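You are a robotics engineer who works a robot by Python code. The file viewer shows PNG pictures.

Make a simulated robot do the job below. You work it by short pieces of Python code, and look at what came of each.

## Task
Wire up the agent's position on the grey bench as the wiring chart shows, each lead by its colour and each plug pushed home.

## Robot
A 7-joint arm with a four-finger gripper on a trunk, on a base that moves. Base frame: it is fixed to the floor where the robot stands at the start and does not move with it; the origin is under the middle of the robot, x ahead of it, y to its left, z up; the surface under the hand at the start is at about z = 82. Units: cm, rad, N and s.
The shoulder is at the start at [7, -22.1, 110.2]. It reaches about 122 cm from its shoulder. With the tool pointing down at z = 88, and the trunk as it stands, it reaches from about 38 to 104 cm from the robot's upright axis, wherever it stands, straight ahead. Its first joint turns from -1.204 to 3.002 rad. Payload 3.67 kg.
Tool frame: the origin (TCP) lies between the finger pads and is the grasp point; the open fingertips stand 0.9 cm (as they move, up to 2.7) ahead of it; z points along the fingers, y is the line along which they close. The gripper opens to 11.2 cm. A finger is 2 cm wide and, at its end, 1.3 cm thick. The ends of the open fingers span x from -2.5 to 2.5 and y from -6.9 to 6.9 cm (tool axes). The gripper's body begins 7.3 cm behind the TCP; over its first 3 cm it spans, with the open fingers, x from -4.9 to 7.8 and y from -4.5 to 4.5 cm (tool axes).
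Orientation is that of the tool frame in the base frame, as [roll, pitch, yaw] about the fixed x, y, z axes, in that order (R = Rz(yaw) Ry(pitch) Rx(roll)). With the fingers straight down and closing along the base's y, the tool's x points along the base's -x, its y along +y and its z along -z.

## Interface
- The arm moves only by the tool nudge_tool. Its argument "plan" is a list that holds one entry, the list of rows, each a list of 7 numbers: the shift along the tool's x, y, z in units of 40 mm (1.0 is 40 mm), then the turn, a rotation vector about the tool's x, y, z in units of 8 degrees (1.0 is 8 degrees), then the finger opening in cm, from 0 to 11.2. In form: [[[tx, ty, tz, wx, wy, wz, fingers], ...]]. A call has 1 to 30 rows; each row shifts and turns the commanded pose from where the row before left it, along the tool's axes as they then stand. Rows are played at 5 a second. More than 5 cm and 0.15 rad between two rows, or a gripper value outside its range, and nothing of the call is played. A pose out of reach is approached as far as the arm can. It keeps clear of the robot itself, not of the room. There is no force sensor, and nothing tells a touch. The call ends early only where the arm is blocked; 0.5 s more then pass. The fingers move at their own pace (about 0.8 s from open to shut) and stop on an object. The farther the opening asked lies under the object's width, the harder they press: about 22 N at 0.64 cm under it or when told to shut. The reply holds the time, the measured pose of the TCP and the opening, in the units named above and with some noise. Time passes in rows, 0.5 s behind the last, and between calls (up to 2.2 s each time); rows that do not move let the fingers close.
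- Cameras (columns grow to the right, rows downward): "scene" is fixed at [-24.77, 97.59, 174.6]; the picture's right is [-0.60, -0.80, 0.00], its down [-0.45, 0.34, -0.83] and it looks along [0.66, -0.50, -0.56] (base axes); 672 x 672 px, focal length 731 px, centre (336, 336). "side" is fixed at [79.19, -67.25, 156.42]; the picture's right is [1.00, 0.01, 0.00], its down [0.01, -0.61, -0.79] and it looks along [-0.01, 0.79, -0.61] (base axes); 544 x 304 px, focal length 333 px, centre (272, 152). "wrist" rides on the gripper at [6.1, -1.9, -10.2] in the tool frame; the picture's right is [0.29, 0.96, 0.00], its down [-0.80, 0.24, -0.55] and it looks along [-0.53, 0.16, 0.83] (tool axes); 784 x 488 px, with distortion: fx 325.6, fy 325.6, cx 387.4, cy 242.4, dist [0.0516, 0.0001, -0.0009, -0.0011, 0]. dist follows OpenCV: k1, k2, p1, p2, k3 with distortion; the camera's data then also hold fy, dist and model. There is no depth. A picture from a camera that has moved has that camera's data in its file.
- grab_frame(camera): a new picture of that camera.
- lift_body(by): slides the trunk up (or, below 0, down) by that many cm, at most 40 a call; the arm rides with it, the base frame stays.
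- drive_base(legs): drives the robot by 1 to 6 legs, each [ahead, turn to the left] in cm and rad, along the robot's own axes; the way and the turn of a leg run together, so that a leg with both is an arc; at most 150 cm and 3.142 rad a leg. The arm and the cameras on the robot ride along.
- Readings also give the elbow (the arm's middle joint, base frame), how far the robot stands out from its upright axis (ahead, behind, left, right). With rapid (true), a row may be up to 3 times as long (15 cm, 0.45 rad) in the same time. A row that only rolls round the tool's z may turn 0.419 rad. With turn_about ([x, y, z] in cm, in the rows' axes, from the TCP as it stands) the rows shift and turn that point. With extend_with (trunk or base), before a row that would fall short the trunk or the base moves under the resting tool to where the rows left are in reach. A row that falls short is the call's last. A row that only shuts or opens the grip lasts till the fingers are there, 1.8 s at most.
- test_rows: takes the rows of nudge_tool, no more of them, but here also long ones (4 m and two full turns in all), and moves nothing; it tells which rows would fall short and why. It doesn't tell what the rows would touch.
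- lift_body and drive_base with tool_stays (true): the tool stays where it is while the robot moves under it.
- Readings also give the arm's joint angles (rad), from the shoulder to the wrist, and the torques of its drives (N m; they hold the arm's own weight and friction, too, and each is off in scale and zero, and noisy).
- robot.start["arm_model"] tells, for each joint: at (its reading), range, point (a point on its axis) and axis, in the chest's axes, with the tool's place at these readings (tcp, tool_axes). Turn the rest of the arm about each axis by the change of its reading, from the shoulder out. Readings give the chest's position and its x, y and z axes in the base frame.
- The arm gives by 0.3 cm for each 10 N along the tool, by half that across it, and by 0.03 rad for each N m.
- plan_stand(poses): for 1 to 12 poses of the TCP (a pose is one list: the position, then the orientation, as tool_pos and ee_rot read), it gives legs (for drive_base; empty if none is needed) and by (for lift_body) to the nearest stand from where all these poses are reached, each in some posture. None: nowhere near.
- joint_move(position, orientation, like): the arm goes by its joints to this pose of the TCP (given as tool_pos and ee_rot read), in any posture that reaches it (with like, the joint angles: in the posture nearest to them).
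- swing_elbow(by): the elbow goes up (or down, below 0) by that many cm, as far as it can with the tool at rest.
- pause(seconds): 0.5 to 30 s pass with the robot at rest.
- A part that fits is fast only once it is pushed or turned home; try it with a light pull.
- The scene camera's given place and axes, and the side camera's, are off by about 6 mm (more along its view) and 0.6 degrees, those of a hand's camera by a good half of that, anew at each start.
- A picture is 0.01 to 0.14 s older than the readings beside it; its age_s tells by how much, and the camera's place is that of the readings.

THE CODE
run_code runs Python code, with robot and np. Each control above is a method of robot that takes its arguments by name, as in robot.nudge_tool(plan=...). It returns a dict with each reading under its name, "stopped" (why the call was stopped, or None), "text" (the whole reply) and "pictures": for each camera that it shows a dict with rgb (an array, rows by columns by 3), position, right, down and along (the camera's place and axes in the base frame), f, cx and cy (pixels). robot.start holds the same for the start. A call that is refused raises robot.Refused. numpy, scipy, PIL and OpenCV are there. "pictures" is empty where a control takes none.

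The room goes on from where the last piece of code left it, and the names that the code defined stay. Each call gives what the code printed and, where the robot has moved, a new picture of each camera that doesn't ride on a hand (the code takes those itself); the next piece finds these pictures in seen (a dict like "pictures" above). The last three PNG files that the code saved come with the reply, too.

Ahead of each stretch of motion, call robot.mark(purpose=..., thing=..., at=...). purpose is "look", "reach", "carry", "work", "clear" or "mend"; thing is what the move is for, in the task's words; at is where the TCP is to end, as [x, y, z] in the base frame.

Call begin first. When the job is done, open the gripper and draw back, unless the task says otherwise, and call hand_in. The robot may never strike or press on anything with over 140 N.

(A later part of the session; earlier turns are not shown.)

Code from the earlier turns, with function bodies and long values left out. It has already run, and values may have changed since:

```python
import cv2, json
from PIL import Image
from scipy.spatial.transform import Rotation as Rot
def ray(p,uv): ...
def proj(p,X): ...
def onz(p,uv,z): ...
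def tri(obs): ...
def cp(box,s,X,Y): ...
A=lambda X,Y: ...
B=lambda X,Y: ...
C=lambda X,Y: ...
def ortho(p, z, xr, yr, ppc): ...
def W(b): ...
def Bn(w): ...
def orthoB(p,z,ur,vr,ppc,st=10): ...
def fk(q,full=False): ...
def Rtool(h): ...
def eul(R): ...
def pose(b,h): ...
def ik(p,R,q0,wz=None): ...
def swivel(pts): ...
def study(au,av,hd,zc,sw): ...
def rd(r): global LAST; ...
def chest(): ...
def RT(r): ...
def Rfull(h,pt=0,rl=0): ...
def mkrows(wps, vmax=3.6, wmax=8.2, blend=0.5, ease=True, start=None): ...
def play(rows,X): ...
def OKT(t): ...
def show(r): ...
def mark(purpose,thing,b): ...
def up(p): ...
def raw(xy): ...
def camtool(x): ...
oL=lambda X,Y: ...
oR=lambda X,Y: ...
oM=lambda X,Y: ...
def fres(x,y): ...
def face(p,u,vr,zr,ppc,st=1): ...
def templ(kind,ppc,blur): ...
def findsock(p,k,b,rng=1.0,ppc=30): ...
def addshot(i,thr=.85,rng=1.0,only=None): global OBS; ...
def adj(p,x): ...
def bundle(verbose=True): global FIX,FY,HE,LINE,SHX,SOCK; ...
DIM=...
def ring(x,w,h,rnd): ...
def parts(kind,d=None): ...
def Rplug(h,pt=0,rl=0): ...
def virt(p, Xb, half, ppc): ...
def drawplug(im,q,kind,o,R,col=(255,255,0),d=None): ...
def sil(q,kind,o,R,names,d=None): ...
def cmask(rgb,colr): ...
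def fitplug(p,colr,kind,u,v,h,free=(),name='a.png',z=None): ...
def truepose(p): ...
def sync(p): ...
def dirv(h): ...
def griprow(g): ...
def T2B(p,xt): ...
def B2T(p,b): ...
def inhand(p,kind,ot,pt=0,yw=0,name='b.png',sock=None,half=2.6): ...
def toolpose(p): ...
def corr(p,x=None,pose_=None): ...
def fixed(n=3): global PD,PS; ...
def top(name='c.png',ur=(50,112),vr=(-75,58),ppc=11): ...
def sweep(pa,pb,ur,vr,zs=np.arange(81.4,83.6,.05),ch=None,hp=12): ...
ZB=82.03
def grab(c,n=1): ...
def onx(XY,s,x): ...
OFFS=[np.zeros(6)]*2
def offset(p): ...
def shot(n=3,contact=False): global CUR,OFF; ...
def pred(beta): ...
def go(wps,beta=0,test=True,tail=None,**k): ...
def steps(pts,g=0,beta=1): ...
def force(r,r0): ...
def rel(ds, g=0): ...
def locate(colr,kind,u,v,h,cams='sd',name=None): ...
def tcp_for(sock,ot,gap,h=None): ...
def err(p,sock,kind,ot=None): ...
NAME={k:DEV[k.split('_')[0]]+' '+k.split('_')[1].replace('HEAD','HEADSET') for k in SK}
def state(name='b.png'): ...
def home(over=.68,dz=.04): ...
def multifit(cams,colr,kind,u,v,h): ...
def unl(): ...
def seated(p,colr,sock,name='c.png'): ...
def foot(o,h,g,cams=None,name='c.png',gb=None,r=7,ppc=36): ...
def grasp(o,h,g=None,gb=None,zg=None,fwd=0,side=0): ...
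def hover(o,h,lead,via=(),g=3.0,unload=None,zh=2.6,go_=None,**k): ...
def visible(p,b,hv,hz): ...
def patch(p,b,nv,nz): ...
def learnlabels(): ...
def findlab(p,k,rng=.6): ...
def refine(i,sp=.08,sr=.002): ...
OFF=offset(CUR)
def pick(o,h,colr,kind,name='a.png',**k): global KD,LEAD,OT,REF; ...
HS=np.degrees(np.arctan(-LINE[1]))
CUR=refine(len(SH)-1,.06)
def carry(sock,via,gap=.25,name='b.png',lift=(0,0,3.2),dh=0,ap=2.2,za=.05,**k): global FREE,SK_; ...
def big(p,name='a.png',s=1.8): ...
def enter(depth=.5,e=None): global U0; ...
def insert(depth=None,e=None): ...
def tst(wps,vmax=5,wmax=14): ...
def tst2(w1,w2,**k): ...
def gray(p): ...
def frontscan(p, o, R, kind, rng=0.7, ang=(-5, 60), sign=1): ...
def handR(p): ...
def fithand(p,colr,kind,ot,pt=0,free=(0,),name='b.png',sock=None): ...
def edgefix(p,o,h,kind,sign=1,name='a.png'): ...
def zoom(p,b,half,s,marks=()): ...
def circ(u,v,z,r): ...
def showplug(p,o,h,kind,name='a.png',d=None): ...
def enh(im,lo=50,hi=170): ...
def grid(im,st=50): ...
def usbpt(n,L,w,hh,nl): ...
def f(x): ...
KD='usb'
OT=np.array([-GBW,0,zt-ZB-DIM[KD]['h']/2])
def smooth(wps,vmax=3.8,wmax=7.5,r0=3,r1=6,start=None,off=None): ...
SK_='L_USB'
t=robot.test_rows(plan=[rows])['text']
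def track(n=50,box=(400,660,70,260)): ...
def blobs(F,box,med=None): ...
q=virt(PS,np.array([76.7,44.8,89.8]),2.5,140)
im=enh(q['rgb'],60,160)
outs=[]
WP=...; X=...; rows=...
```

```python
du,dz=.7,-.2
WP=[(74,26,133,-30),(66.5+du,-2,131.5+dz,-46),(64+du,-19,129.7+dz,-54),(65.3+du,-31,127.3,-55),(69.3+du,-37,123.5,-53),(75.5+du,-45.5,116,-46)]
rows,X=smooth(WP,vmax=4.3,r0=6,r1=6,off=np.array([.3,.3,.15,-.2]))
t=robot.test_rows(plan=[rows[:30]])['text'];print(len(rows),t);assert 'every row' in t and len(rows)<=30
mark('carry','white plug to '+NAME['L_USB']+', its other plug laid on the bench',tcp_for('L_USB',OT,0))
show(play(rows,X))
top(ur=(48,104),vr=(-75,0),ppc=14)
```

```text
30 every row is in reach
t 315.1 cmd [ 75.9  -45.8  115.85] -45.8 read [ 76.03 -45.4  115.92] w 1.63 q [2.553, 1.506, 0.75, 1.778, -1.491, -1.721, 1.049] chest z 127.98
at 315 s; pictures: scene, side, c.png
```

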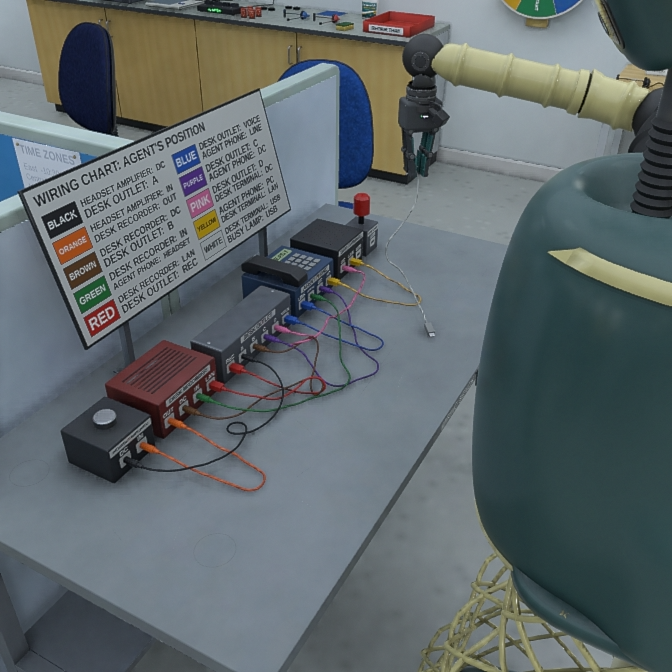

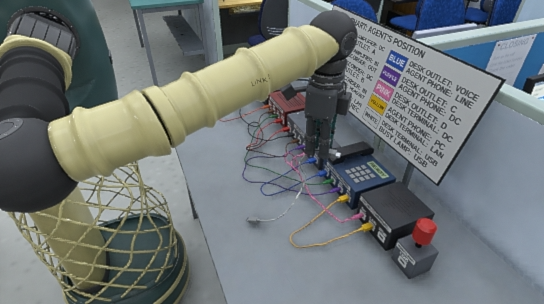

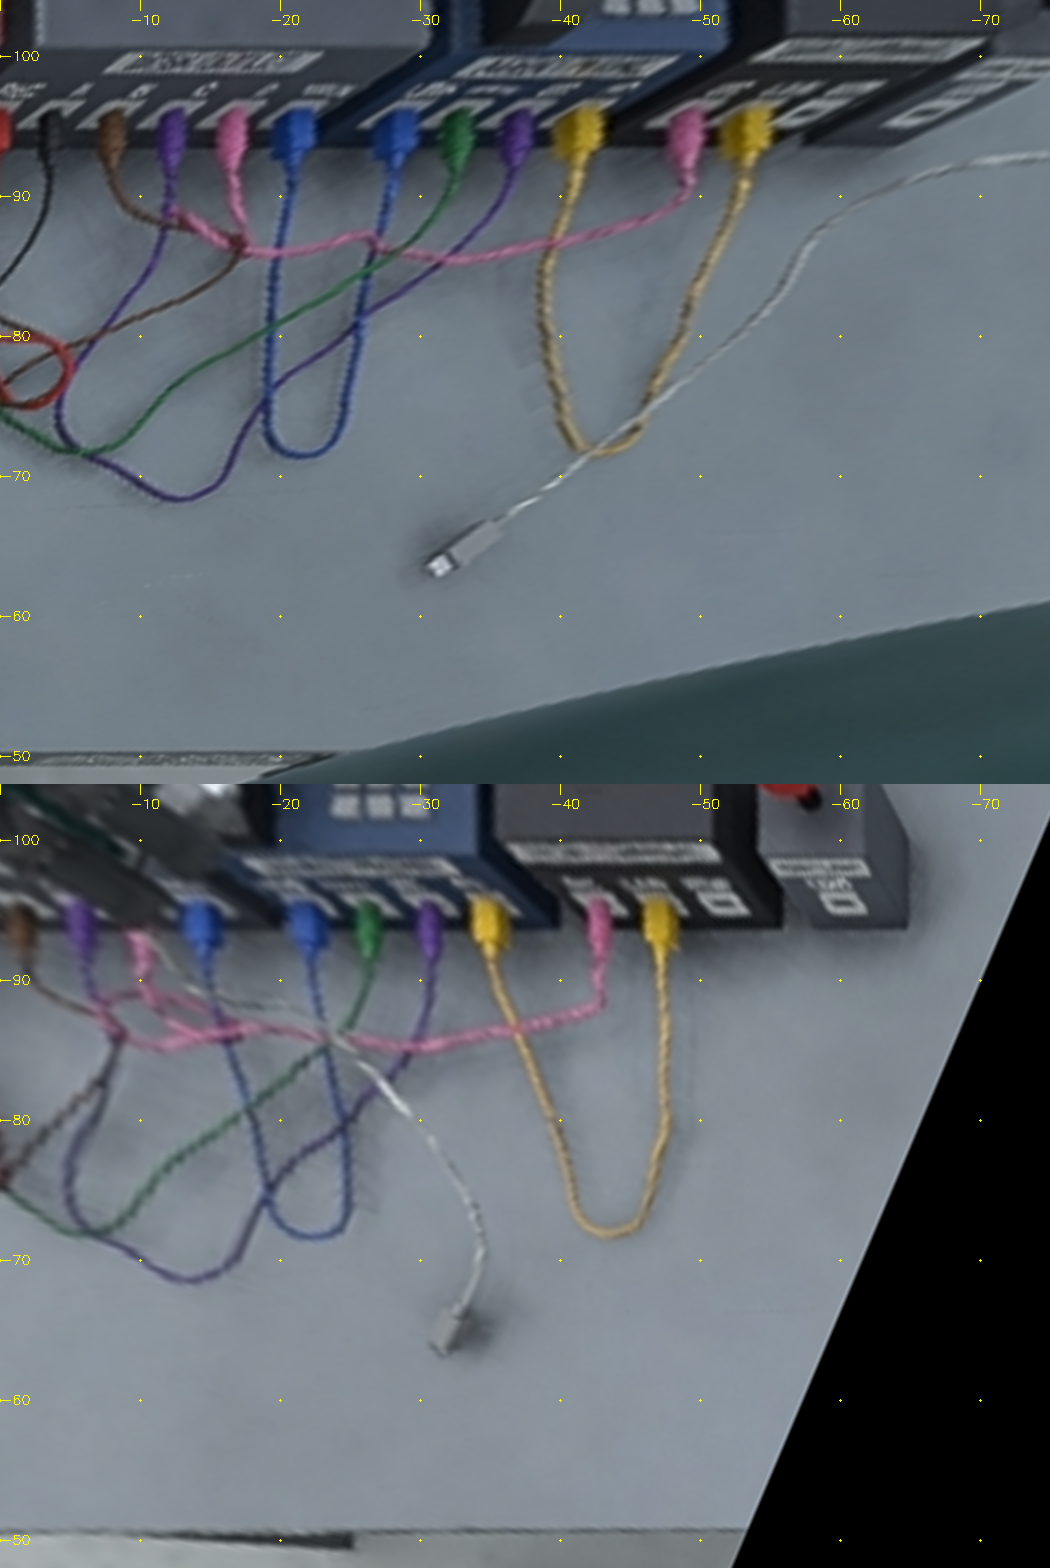

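```python
fixed(6)
c0=np.array([64.6,-32.5,83.2])
Image.fromarray(np.hstack([enh(virt(PS,c0,4,85)['rgb'],50,190)[::-1,::-1],enh(virt(PD,c0,4,85)['rgb'],50,190)[::-1,::-1]])).save('a.png')
Image.fromarray(np.hstack([zoom(PS,(70,-40,98),100,4),zoom(PD,(70,-40,98),50,8)])).save('b.png')
big(grab('wrist',2),'c.png')
```

```text
at 315 s; pictures: a.png, b.png, c.png
```

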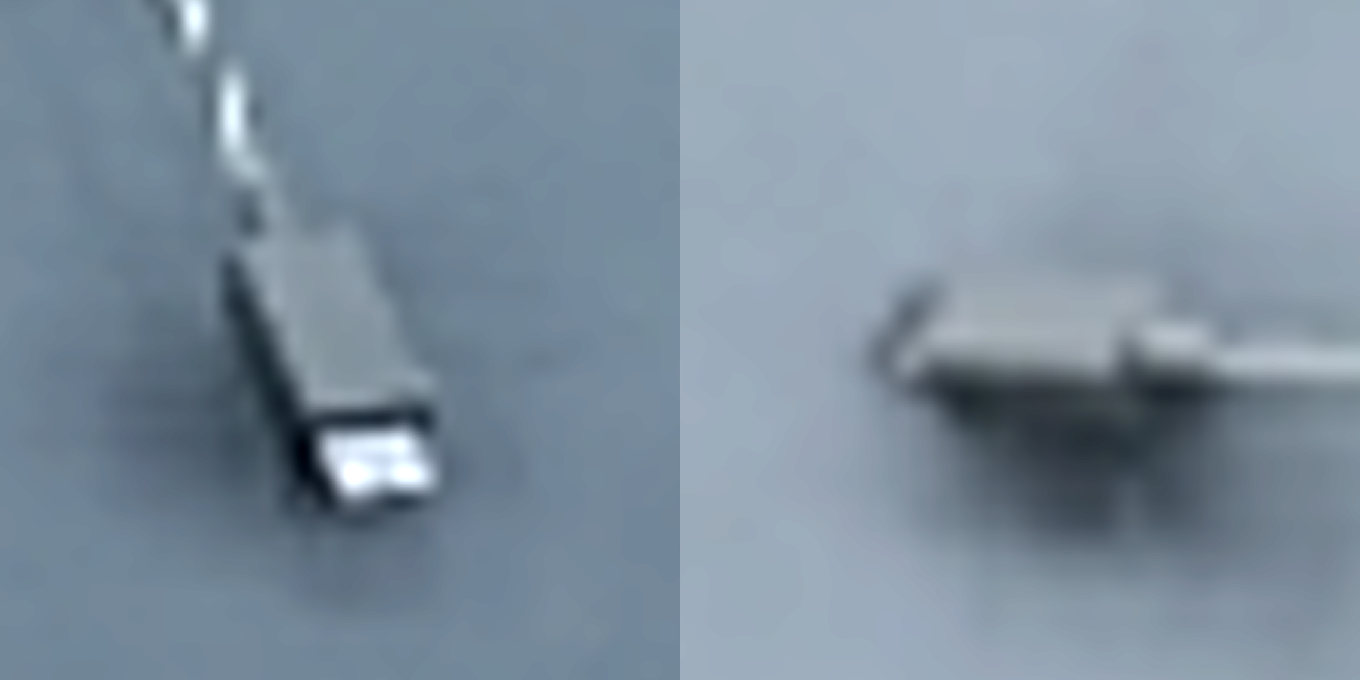

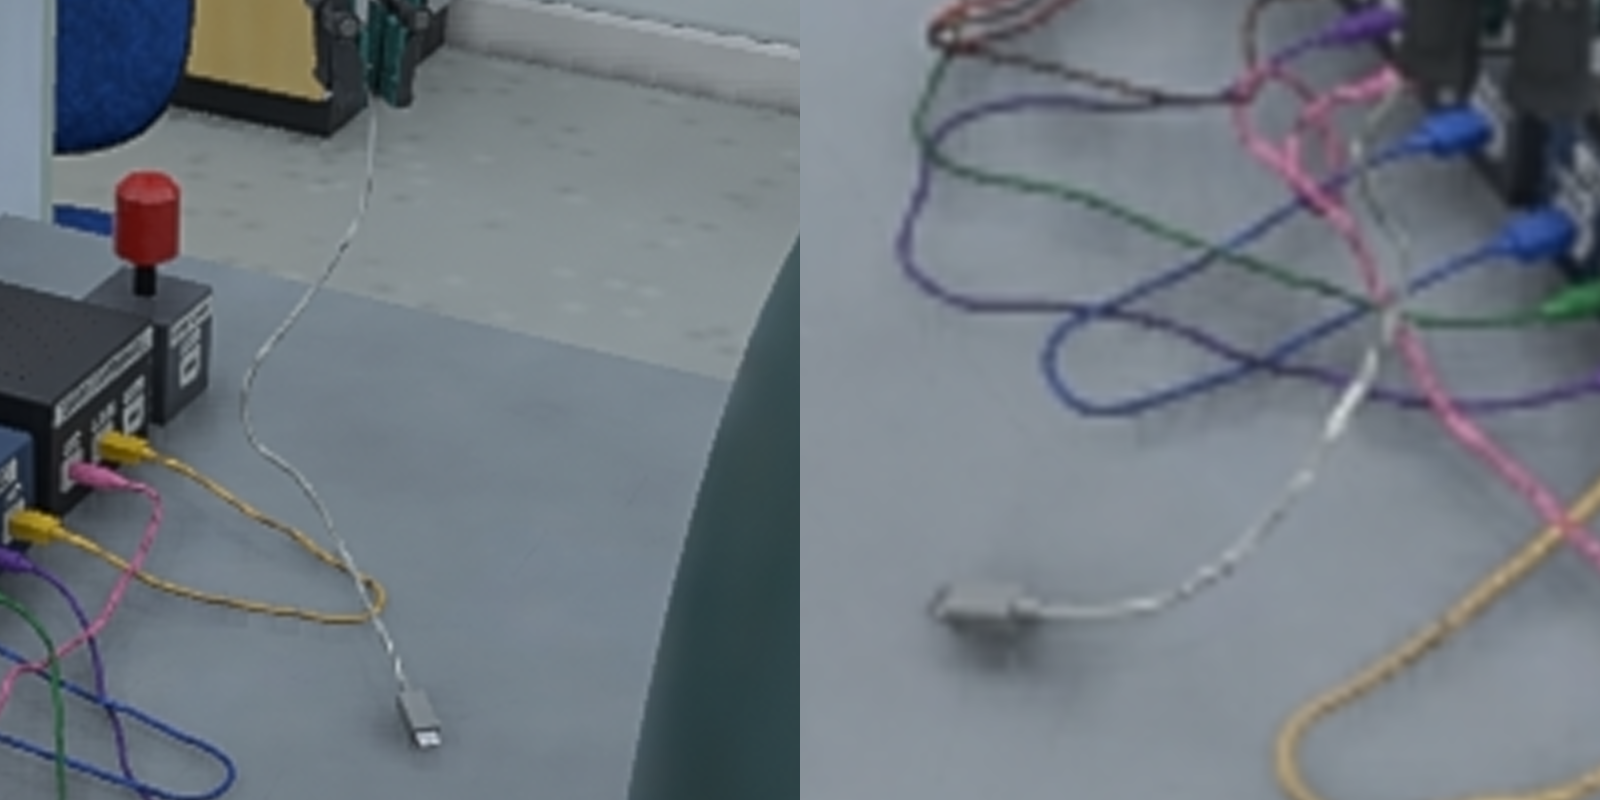

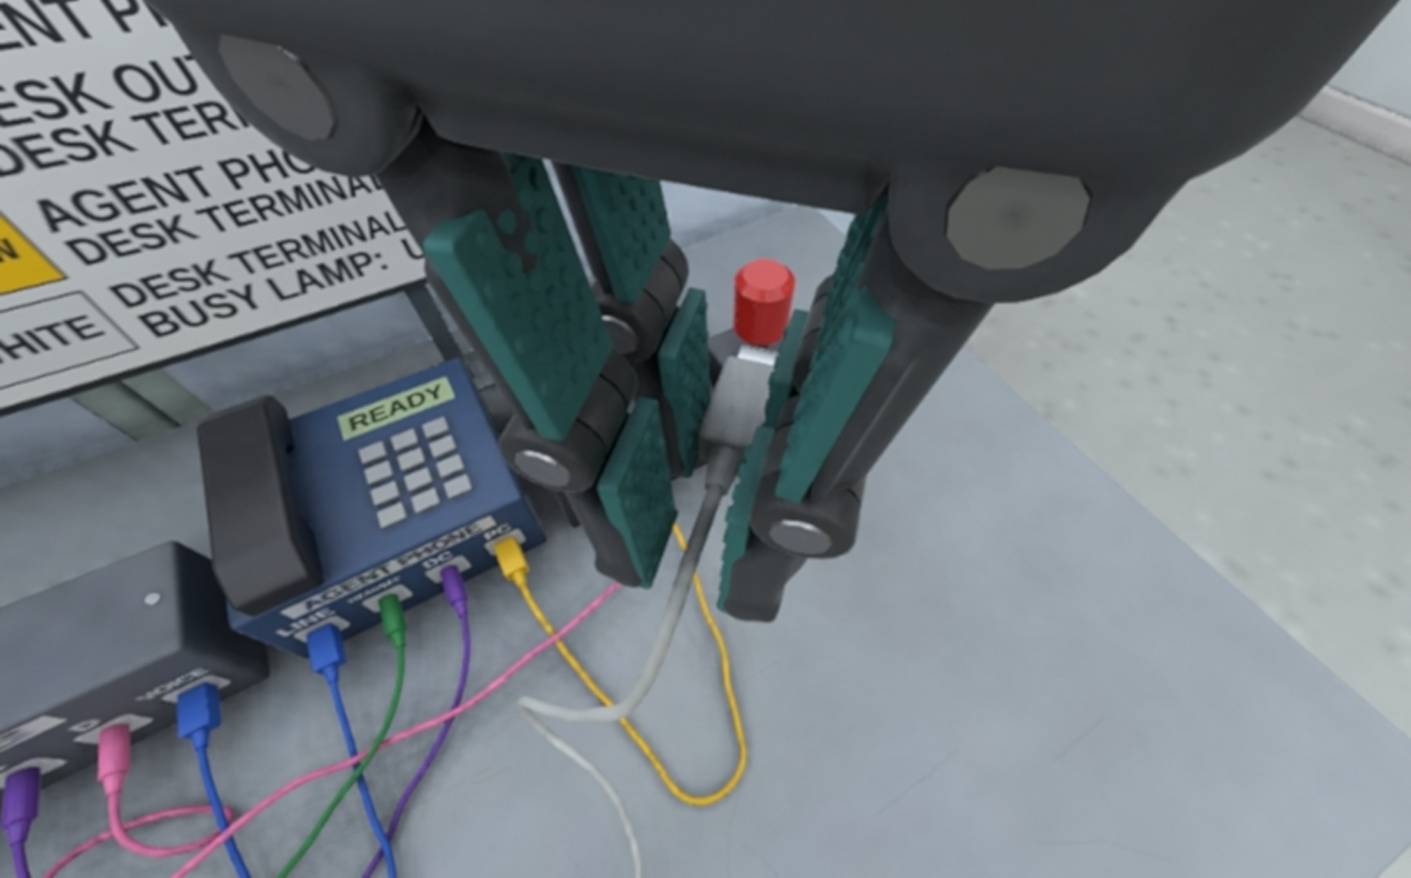

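```python
OFFS.extend([np.array([.22,.32,.13,-.15,0,0])]*10)
t=tcp_for('L_USB',OT,DIM['usb']['nl']+.4);H=HS+.15
mark('carry','white plug to '+NAME['L_USB'],tcp_for('L_USB',OT,0))
go([(81,-54,104,-32,0),(84.5,-60,93,-12,0),(t[0]-1.9,t[1],t[2]+.15,H,0),(t[0]-.7,t[1],t[2],H,0),(*t,H,0)],tail=[0],vmax=3.0,wmax=7)
p=shot();FREE=LAST;inhand(p,KD,OT,0,0,name='b.png',sock=SK_);err(p,SK_,KD);big(p,'a.png')
top(ur=(48,104),vr=(-75,0),ppc=14)
```

```text
t 319.4 cmd [ 88.34 -61.72  87.23] 0.4 read [ 88.3  -61.65  87.56] w 1.63 q [1.831, 1.155, 0.719, 1.093, -1.176, -1.093, -0.216] chest z 128.33
shot 112: 
labels ['T_DC'] refined by [-0.02  0.05  0.06] res 0.2
offset [-0.01  0.14  0.4  -0.04  0.22  0.01]
tip-socket [-0.64 -0.16  0.25] body front gap 1.54
at 319 s; pictures: scene, side, b.png, a.png, c.png
```

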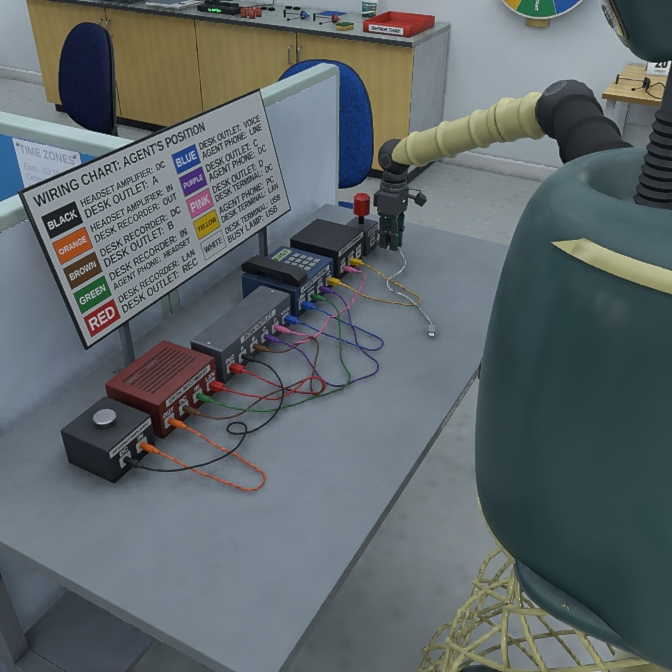

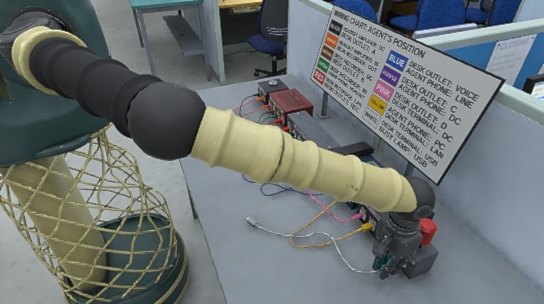

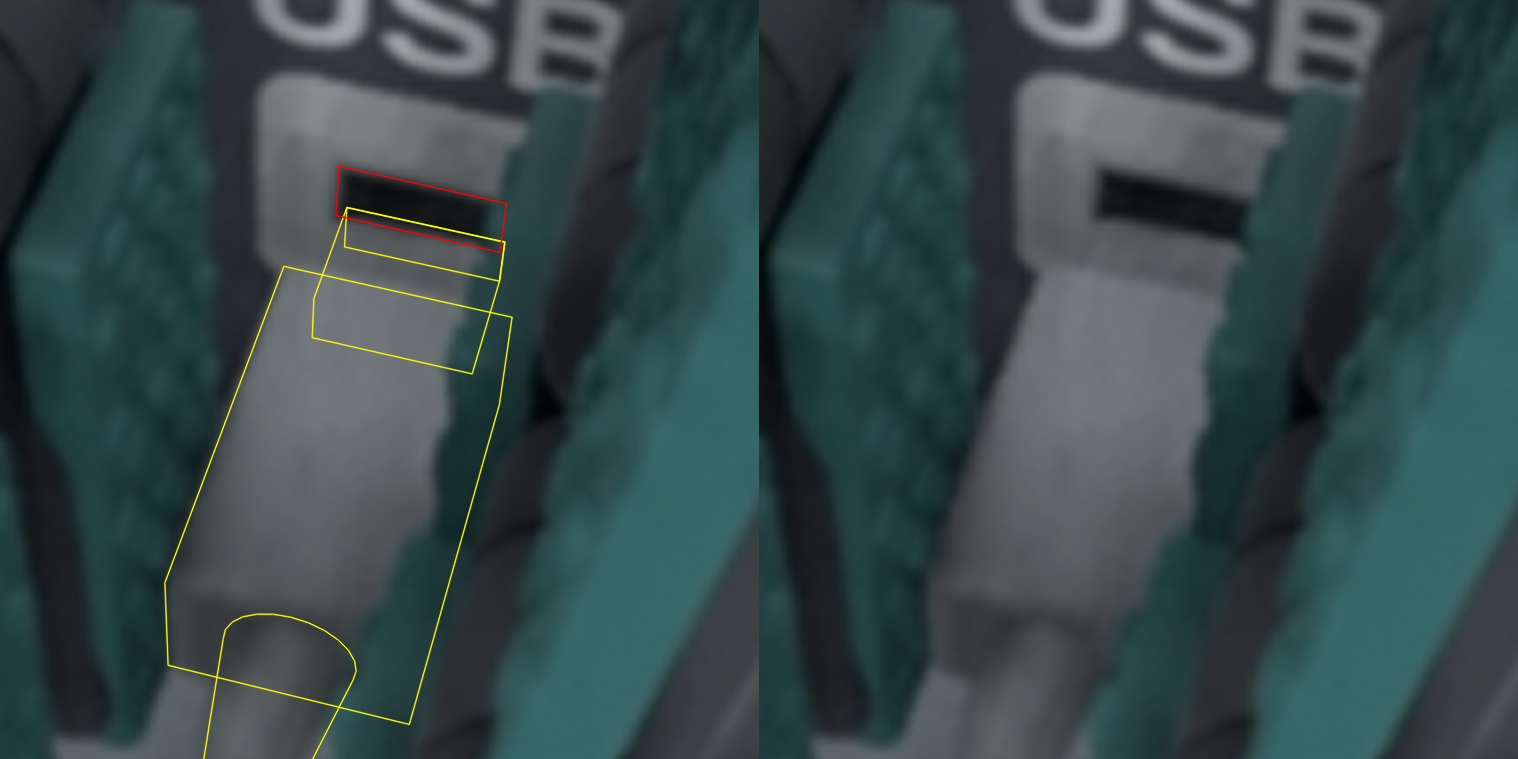

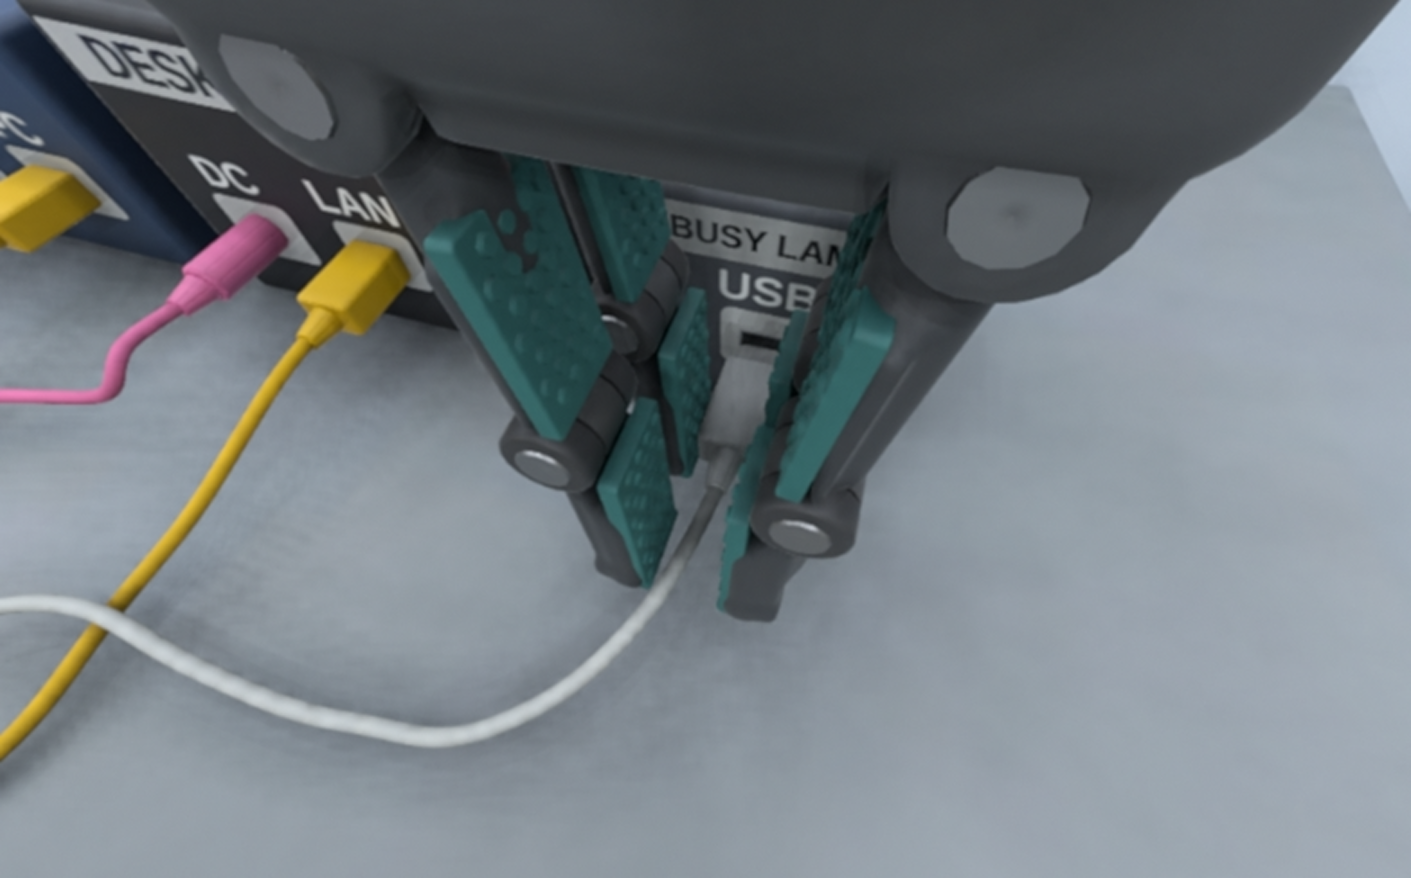

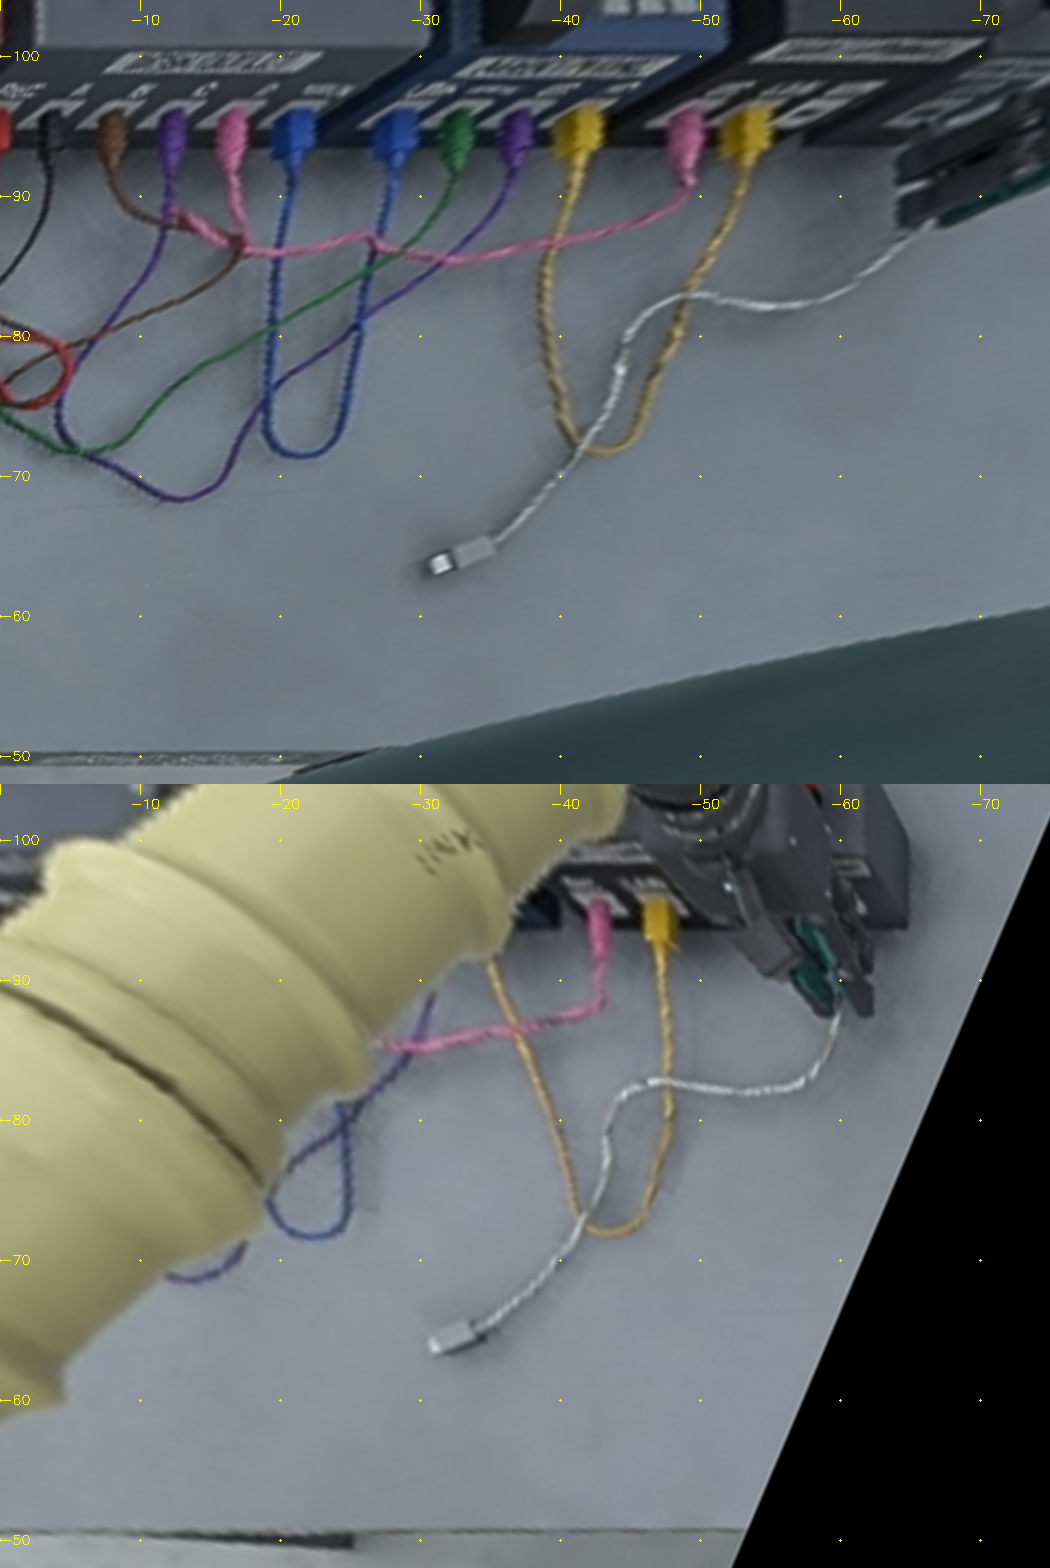

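```python
rel([(.2,.1,-.15),(.22,.06,-.09)])
p=shot();FREE=LAST;inhand(p,KD,OT,0,0,name='b.png',sock=SK_);err(p,SK_,KD)
```

```text
t 320.6 cmd [ 88.76 -61.56  86.99] 0.4 read [ 88.94 -61.37  87.24] w 1.63 q [1.817, 1.141, 0.721, 1.077, -1.162, -1.087, -0.22] chest z 128.33
shot 113: 
labels ['T_DC'] refined by [-0.03  0.02  0.  ] res 0.1
offset [ 0.15  0.19  0.27 -0.08  0.08  0.02]
tip-socket [-0.06  0.05 -0.1 ] body front gap 0.96
at 321 s; pictures: scene, side, b.png
```

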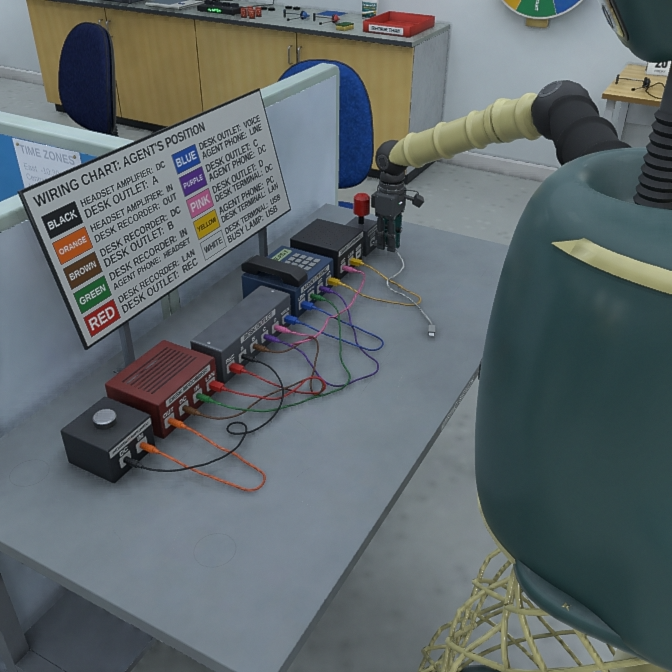

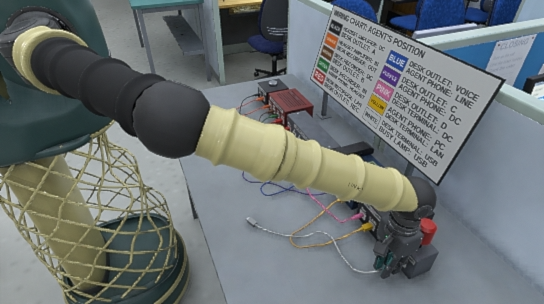

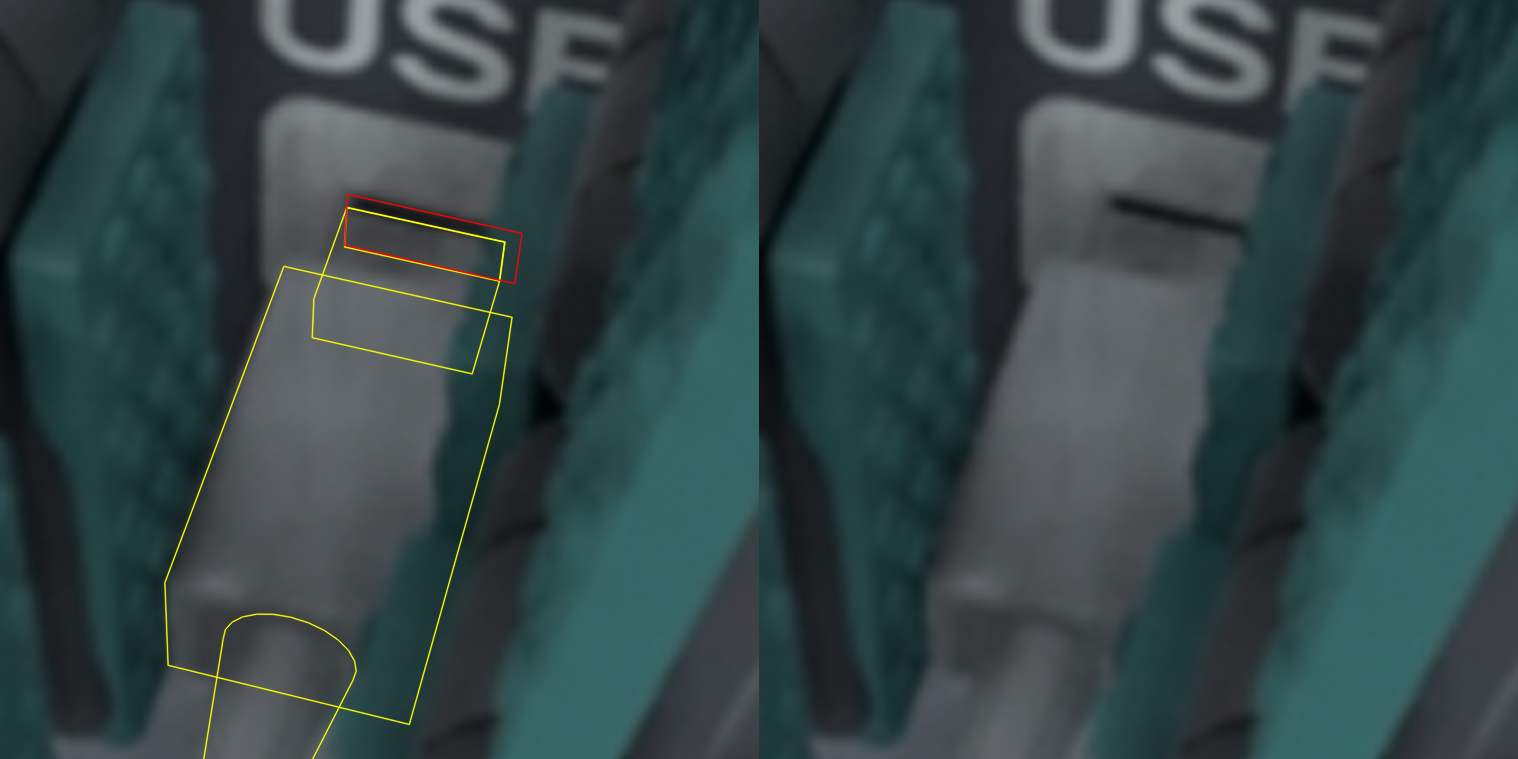

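```python
WSIGN=-1
print(frontscan(p,T2B(p,OT),handR(p),'usb',rng=.25,sign=-1))
g,s_,d=enter(.5,(-.08,.06,-.05))
```

```text
(np.float64(0.11000000000000032), np.float64(174.18223789759963))
t 321.7 cmd [ 89.34 -61.62  87.04] 0.4 read [ 88.99 -61.38  87.21] w 1.63 q [1.813, 1.131, 0.719, 1.068, -1.157, -1.093, -0.218] chest z 128.41
shot 114: 
labels ['T_DC'] refined by [ 0.06 -0.02  0.03] res 0.3
offset [-0.2   0.27  0.21 -0.34  0.41 -0.03]
in hand (edge) [-3.97  0.    2.22] strength 213
   => gap 0.63  side 0.05  up -0.14  slip -0.10  w 1.63 F [ 5.5  1.6 -1.4]
at 322 s; pictures: scene, side, a.png
```

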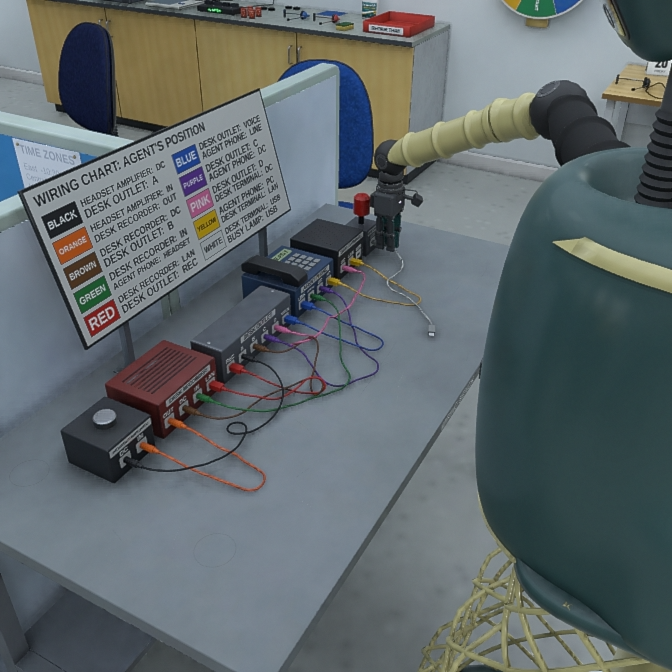

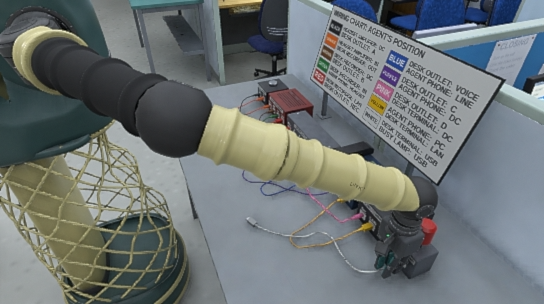

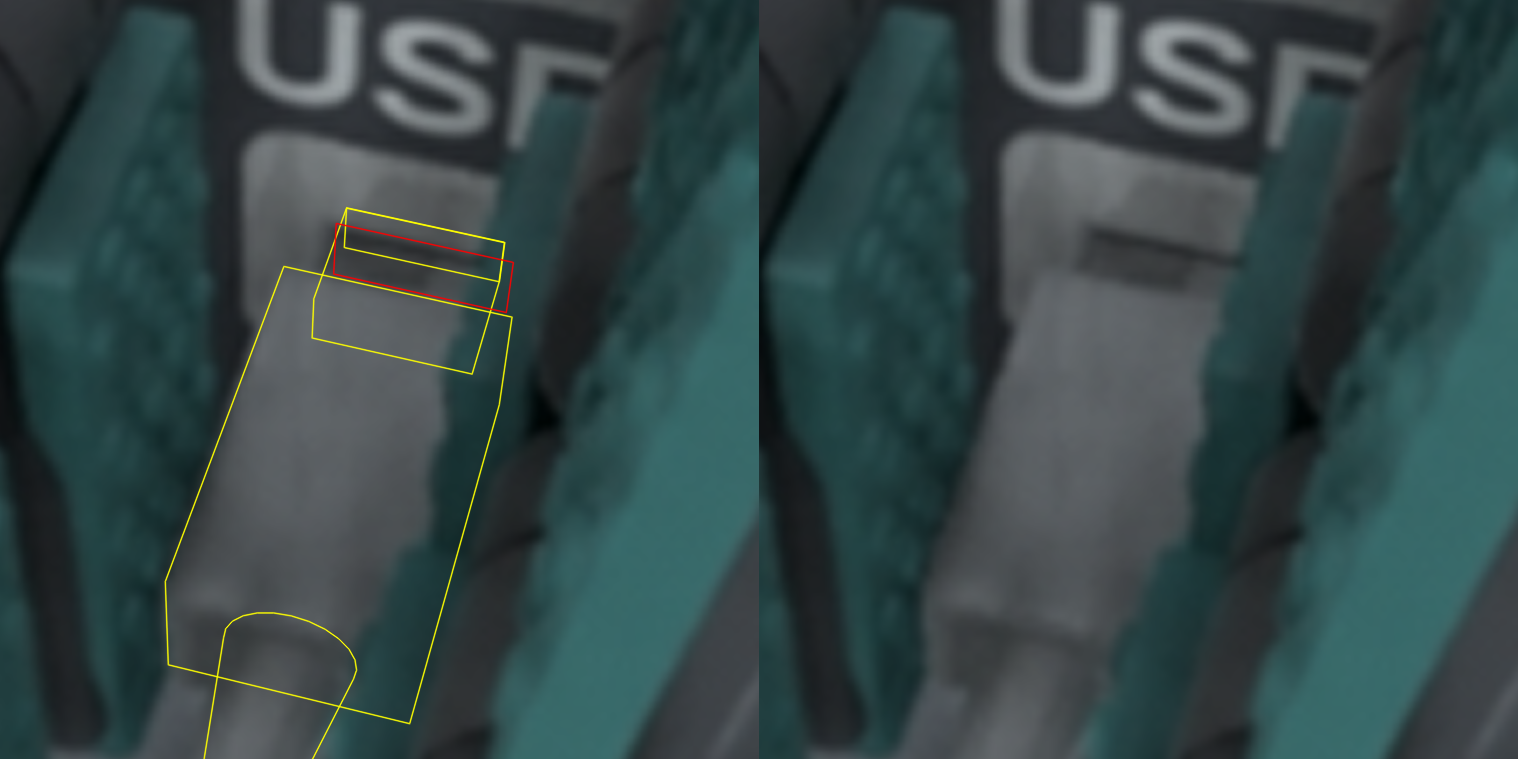

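```python
lamp0=PD['rgb'].copy()
home(over=.75,dz=.06)
fixed(3);tp=truepose(CUR)[0];print(tp,tp[0]+4.9)
Image.fromarray(np.hstack([zoom(PS,(94,-61,90),36,10),zoom(PD,(94,-61,90),40,9)])).save('c.png')
```

```text
t 322.7 cmd [ 90.49 -61.62  87.1 ] 0.4 read [ 89.83 -61.36  87.3 ] w 1.63 q [1.798, 1.107, 0.721, 1.033, -1.134, -1.103, -0.232] chest z 128.49
shot 115: 
labels ['T_DC'] refined by [-0.01  0.01  0.  ] res 0.0
offset [-0.63  0.27  0.21 -0.3   1.02  0.14]
in hand (edge) [-3.7   0.    2.22] strength 30
   => gap 0.21  side 0.04  up -0.12  slip 0.17  w 1.63 F [15.9  3.7 -1. ]
[ 89.8545829  -61.35191075  87.31372284] 94.75458290091912
at 323 s; pictures: scene, side, b.png, c.png
```

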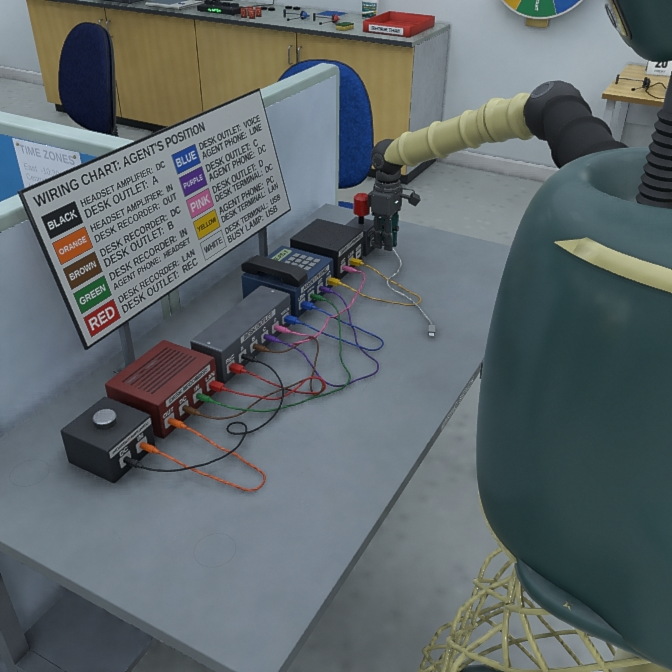

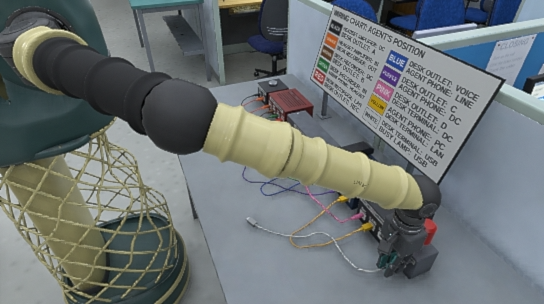

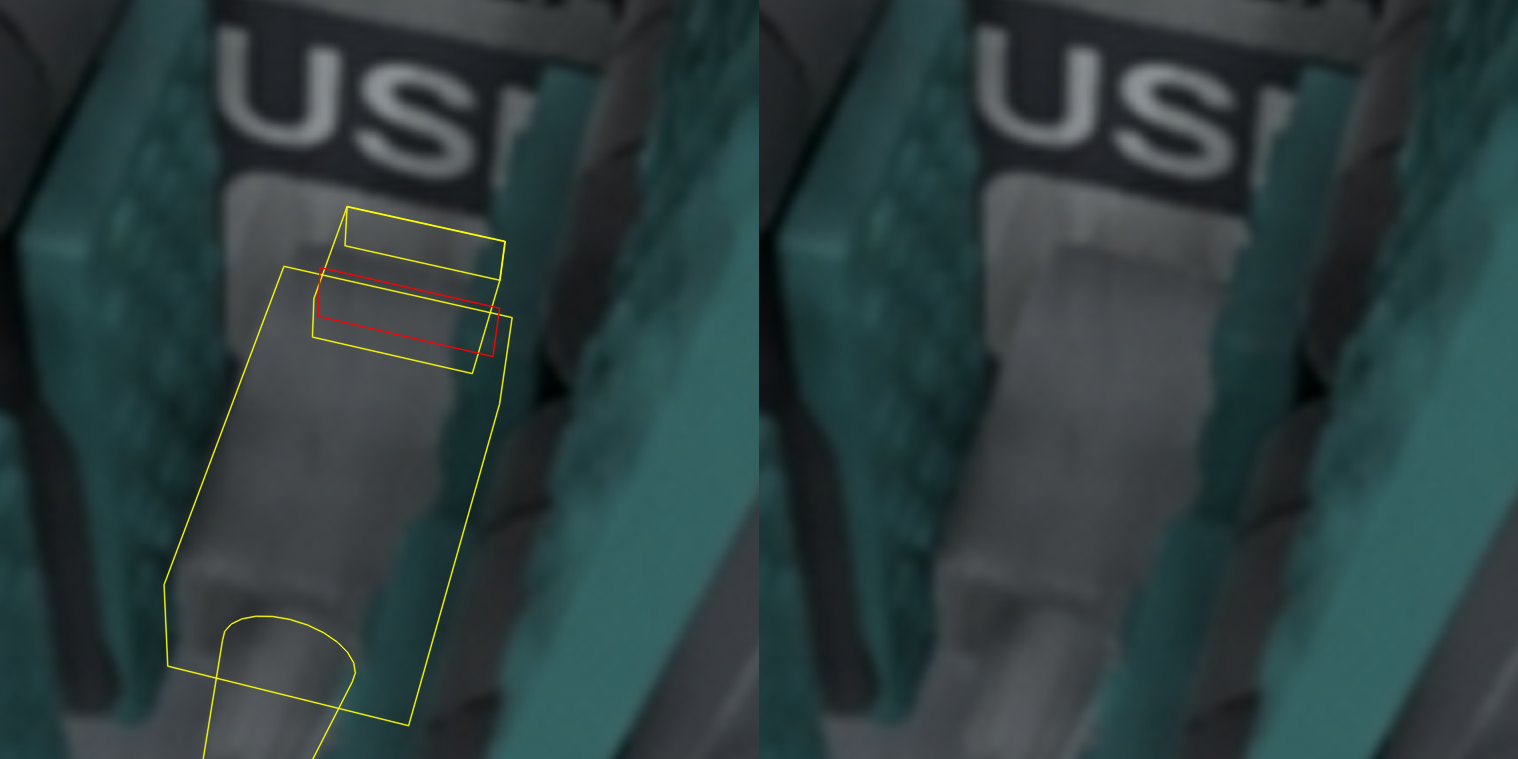

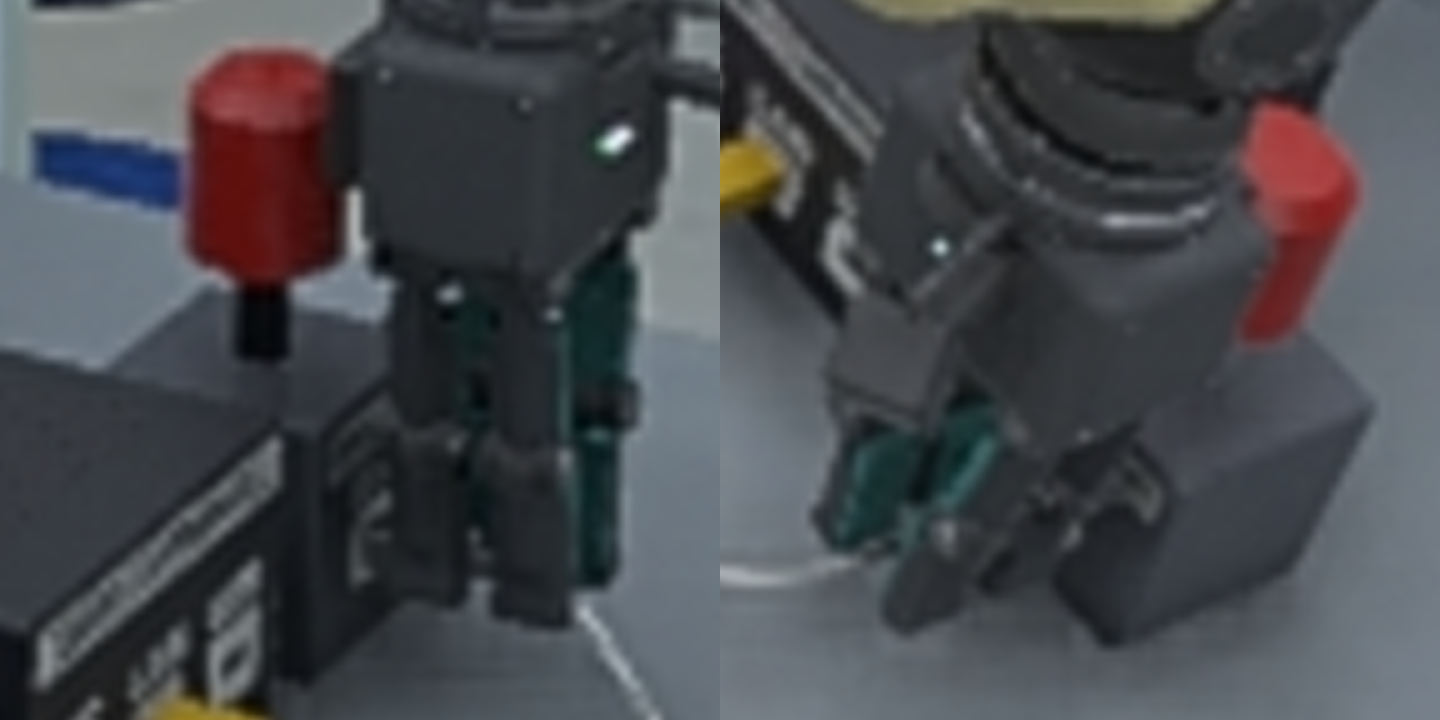

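```python
fixed(6)
Image.fromarray(np.hstack([enh(orthoB(pp,ZB+.95,(60,69),(-38,-29),80,1),60,180) for pp in(PS,PD)])).save('a.png')
print(unl(),OFF,pred(0))
```

```text
0.7944113702928652 [-0.63437629  0.27164089  0.2101552  -0.29664814  1.01502821  0.14047115] [ 0.19003508  0.2886773   0.17116947 -0.13188755]
at 323 s; pictures: a.png
```

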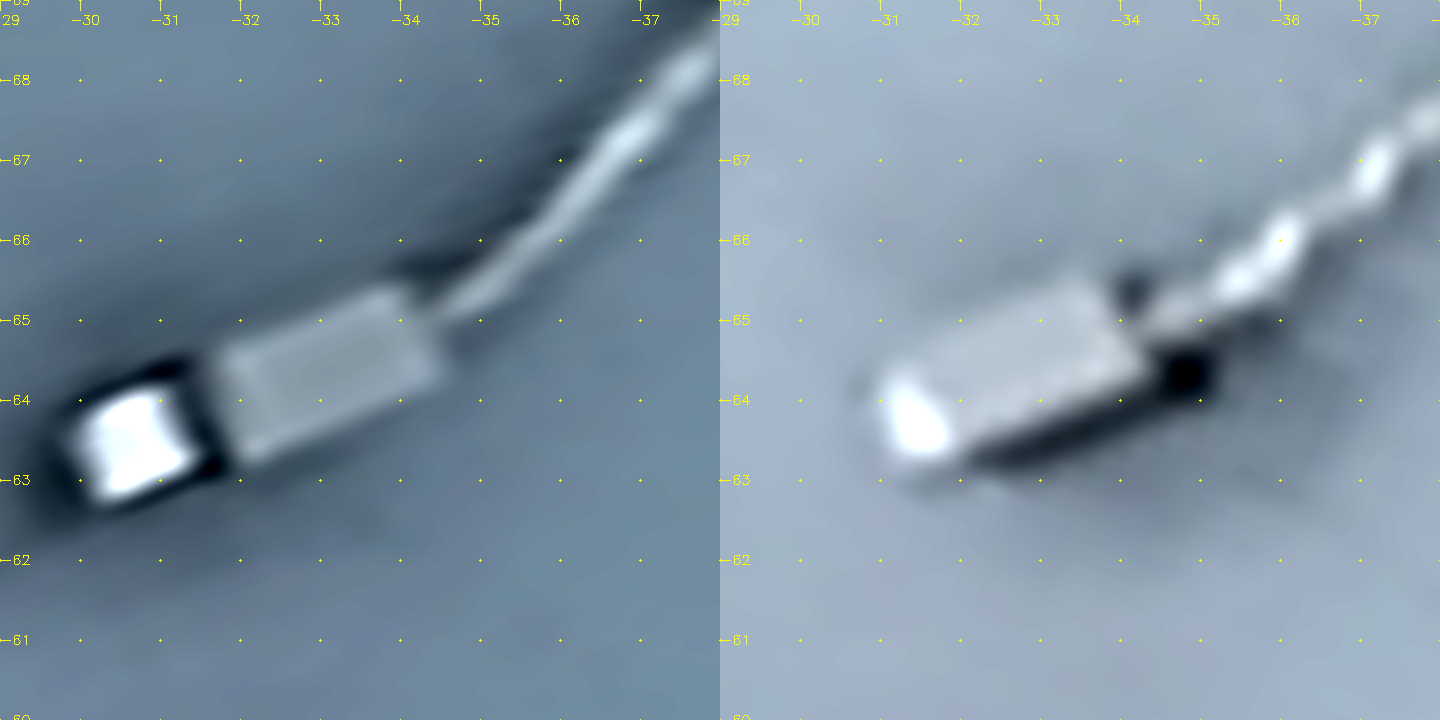

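```python
o=np.array([63.95,-31.7,ZB+.475]);h=110.5
p=hover(o-.1*dirv(h),h,'second white plug',via=[(83,-57,93,16,2.9)],unload=unl(),g=3.2,wmax=8.4)
showplug(p,o,h,'usb');big(p,'b.png')
Image.fromarray(enh(orthoB(p,ZB+.95,(60,69),(-38,-29),80,1),60,200)).save('c.png')
```

```text
t 323.8 cmd [ 89.69 -61.62  87.1 ] 0.4 read [ 89.78 -61.31  87.13] w 2.73 q [1.81, 1.121, 0.717, 1.056, -1.141, -1.084, -0.227] chest z 128.45
t 327.9 cmd [ 64.85 -34.89  87.12] 110.6 read [ 65.02 -34.55  87.1 ] w 3.08 q [2.155, 1.667, 0.613, 2.094, -1.815, -1.279, -1.442] chest z 128.17
shot 116: 
no landmarks offset [ 0.25  0.33  0.08 -0.29  0.07 -0.13]
at 328 s; pictures: scene, side, a.png, b.png, c.png
```

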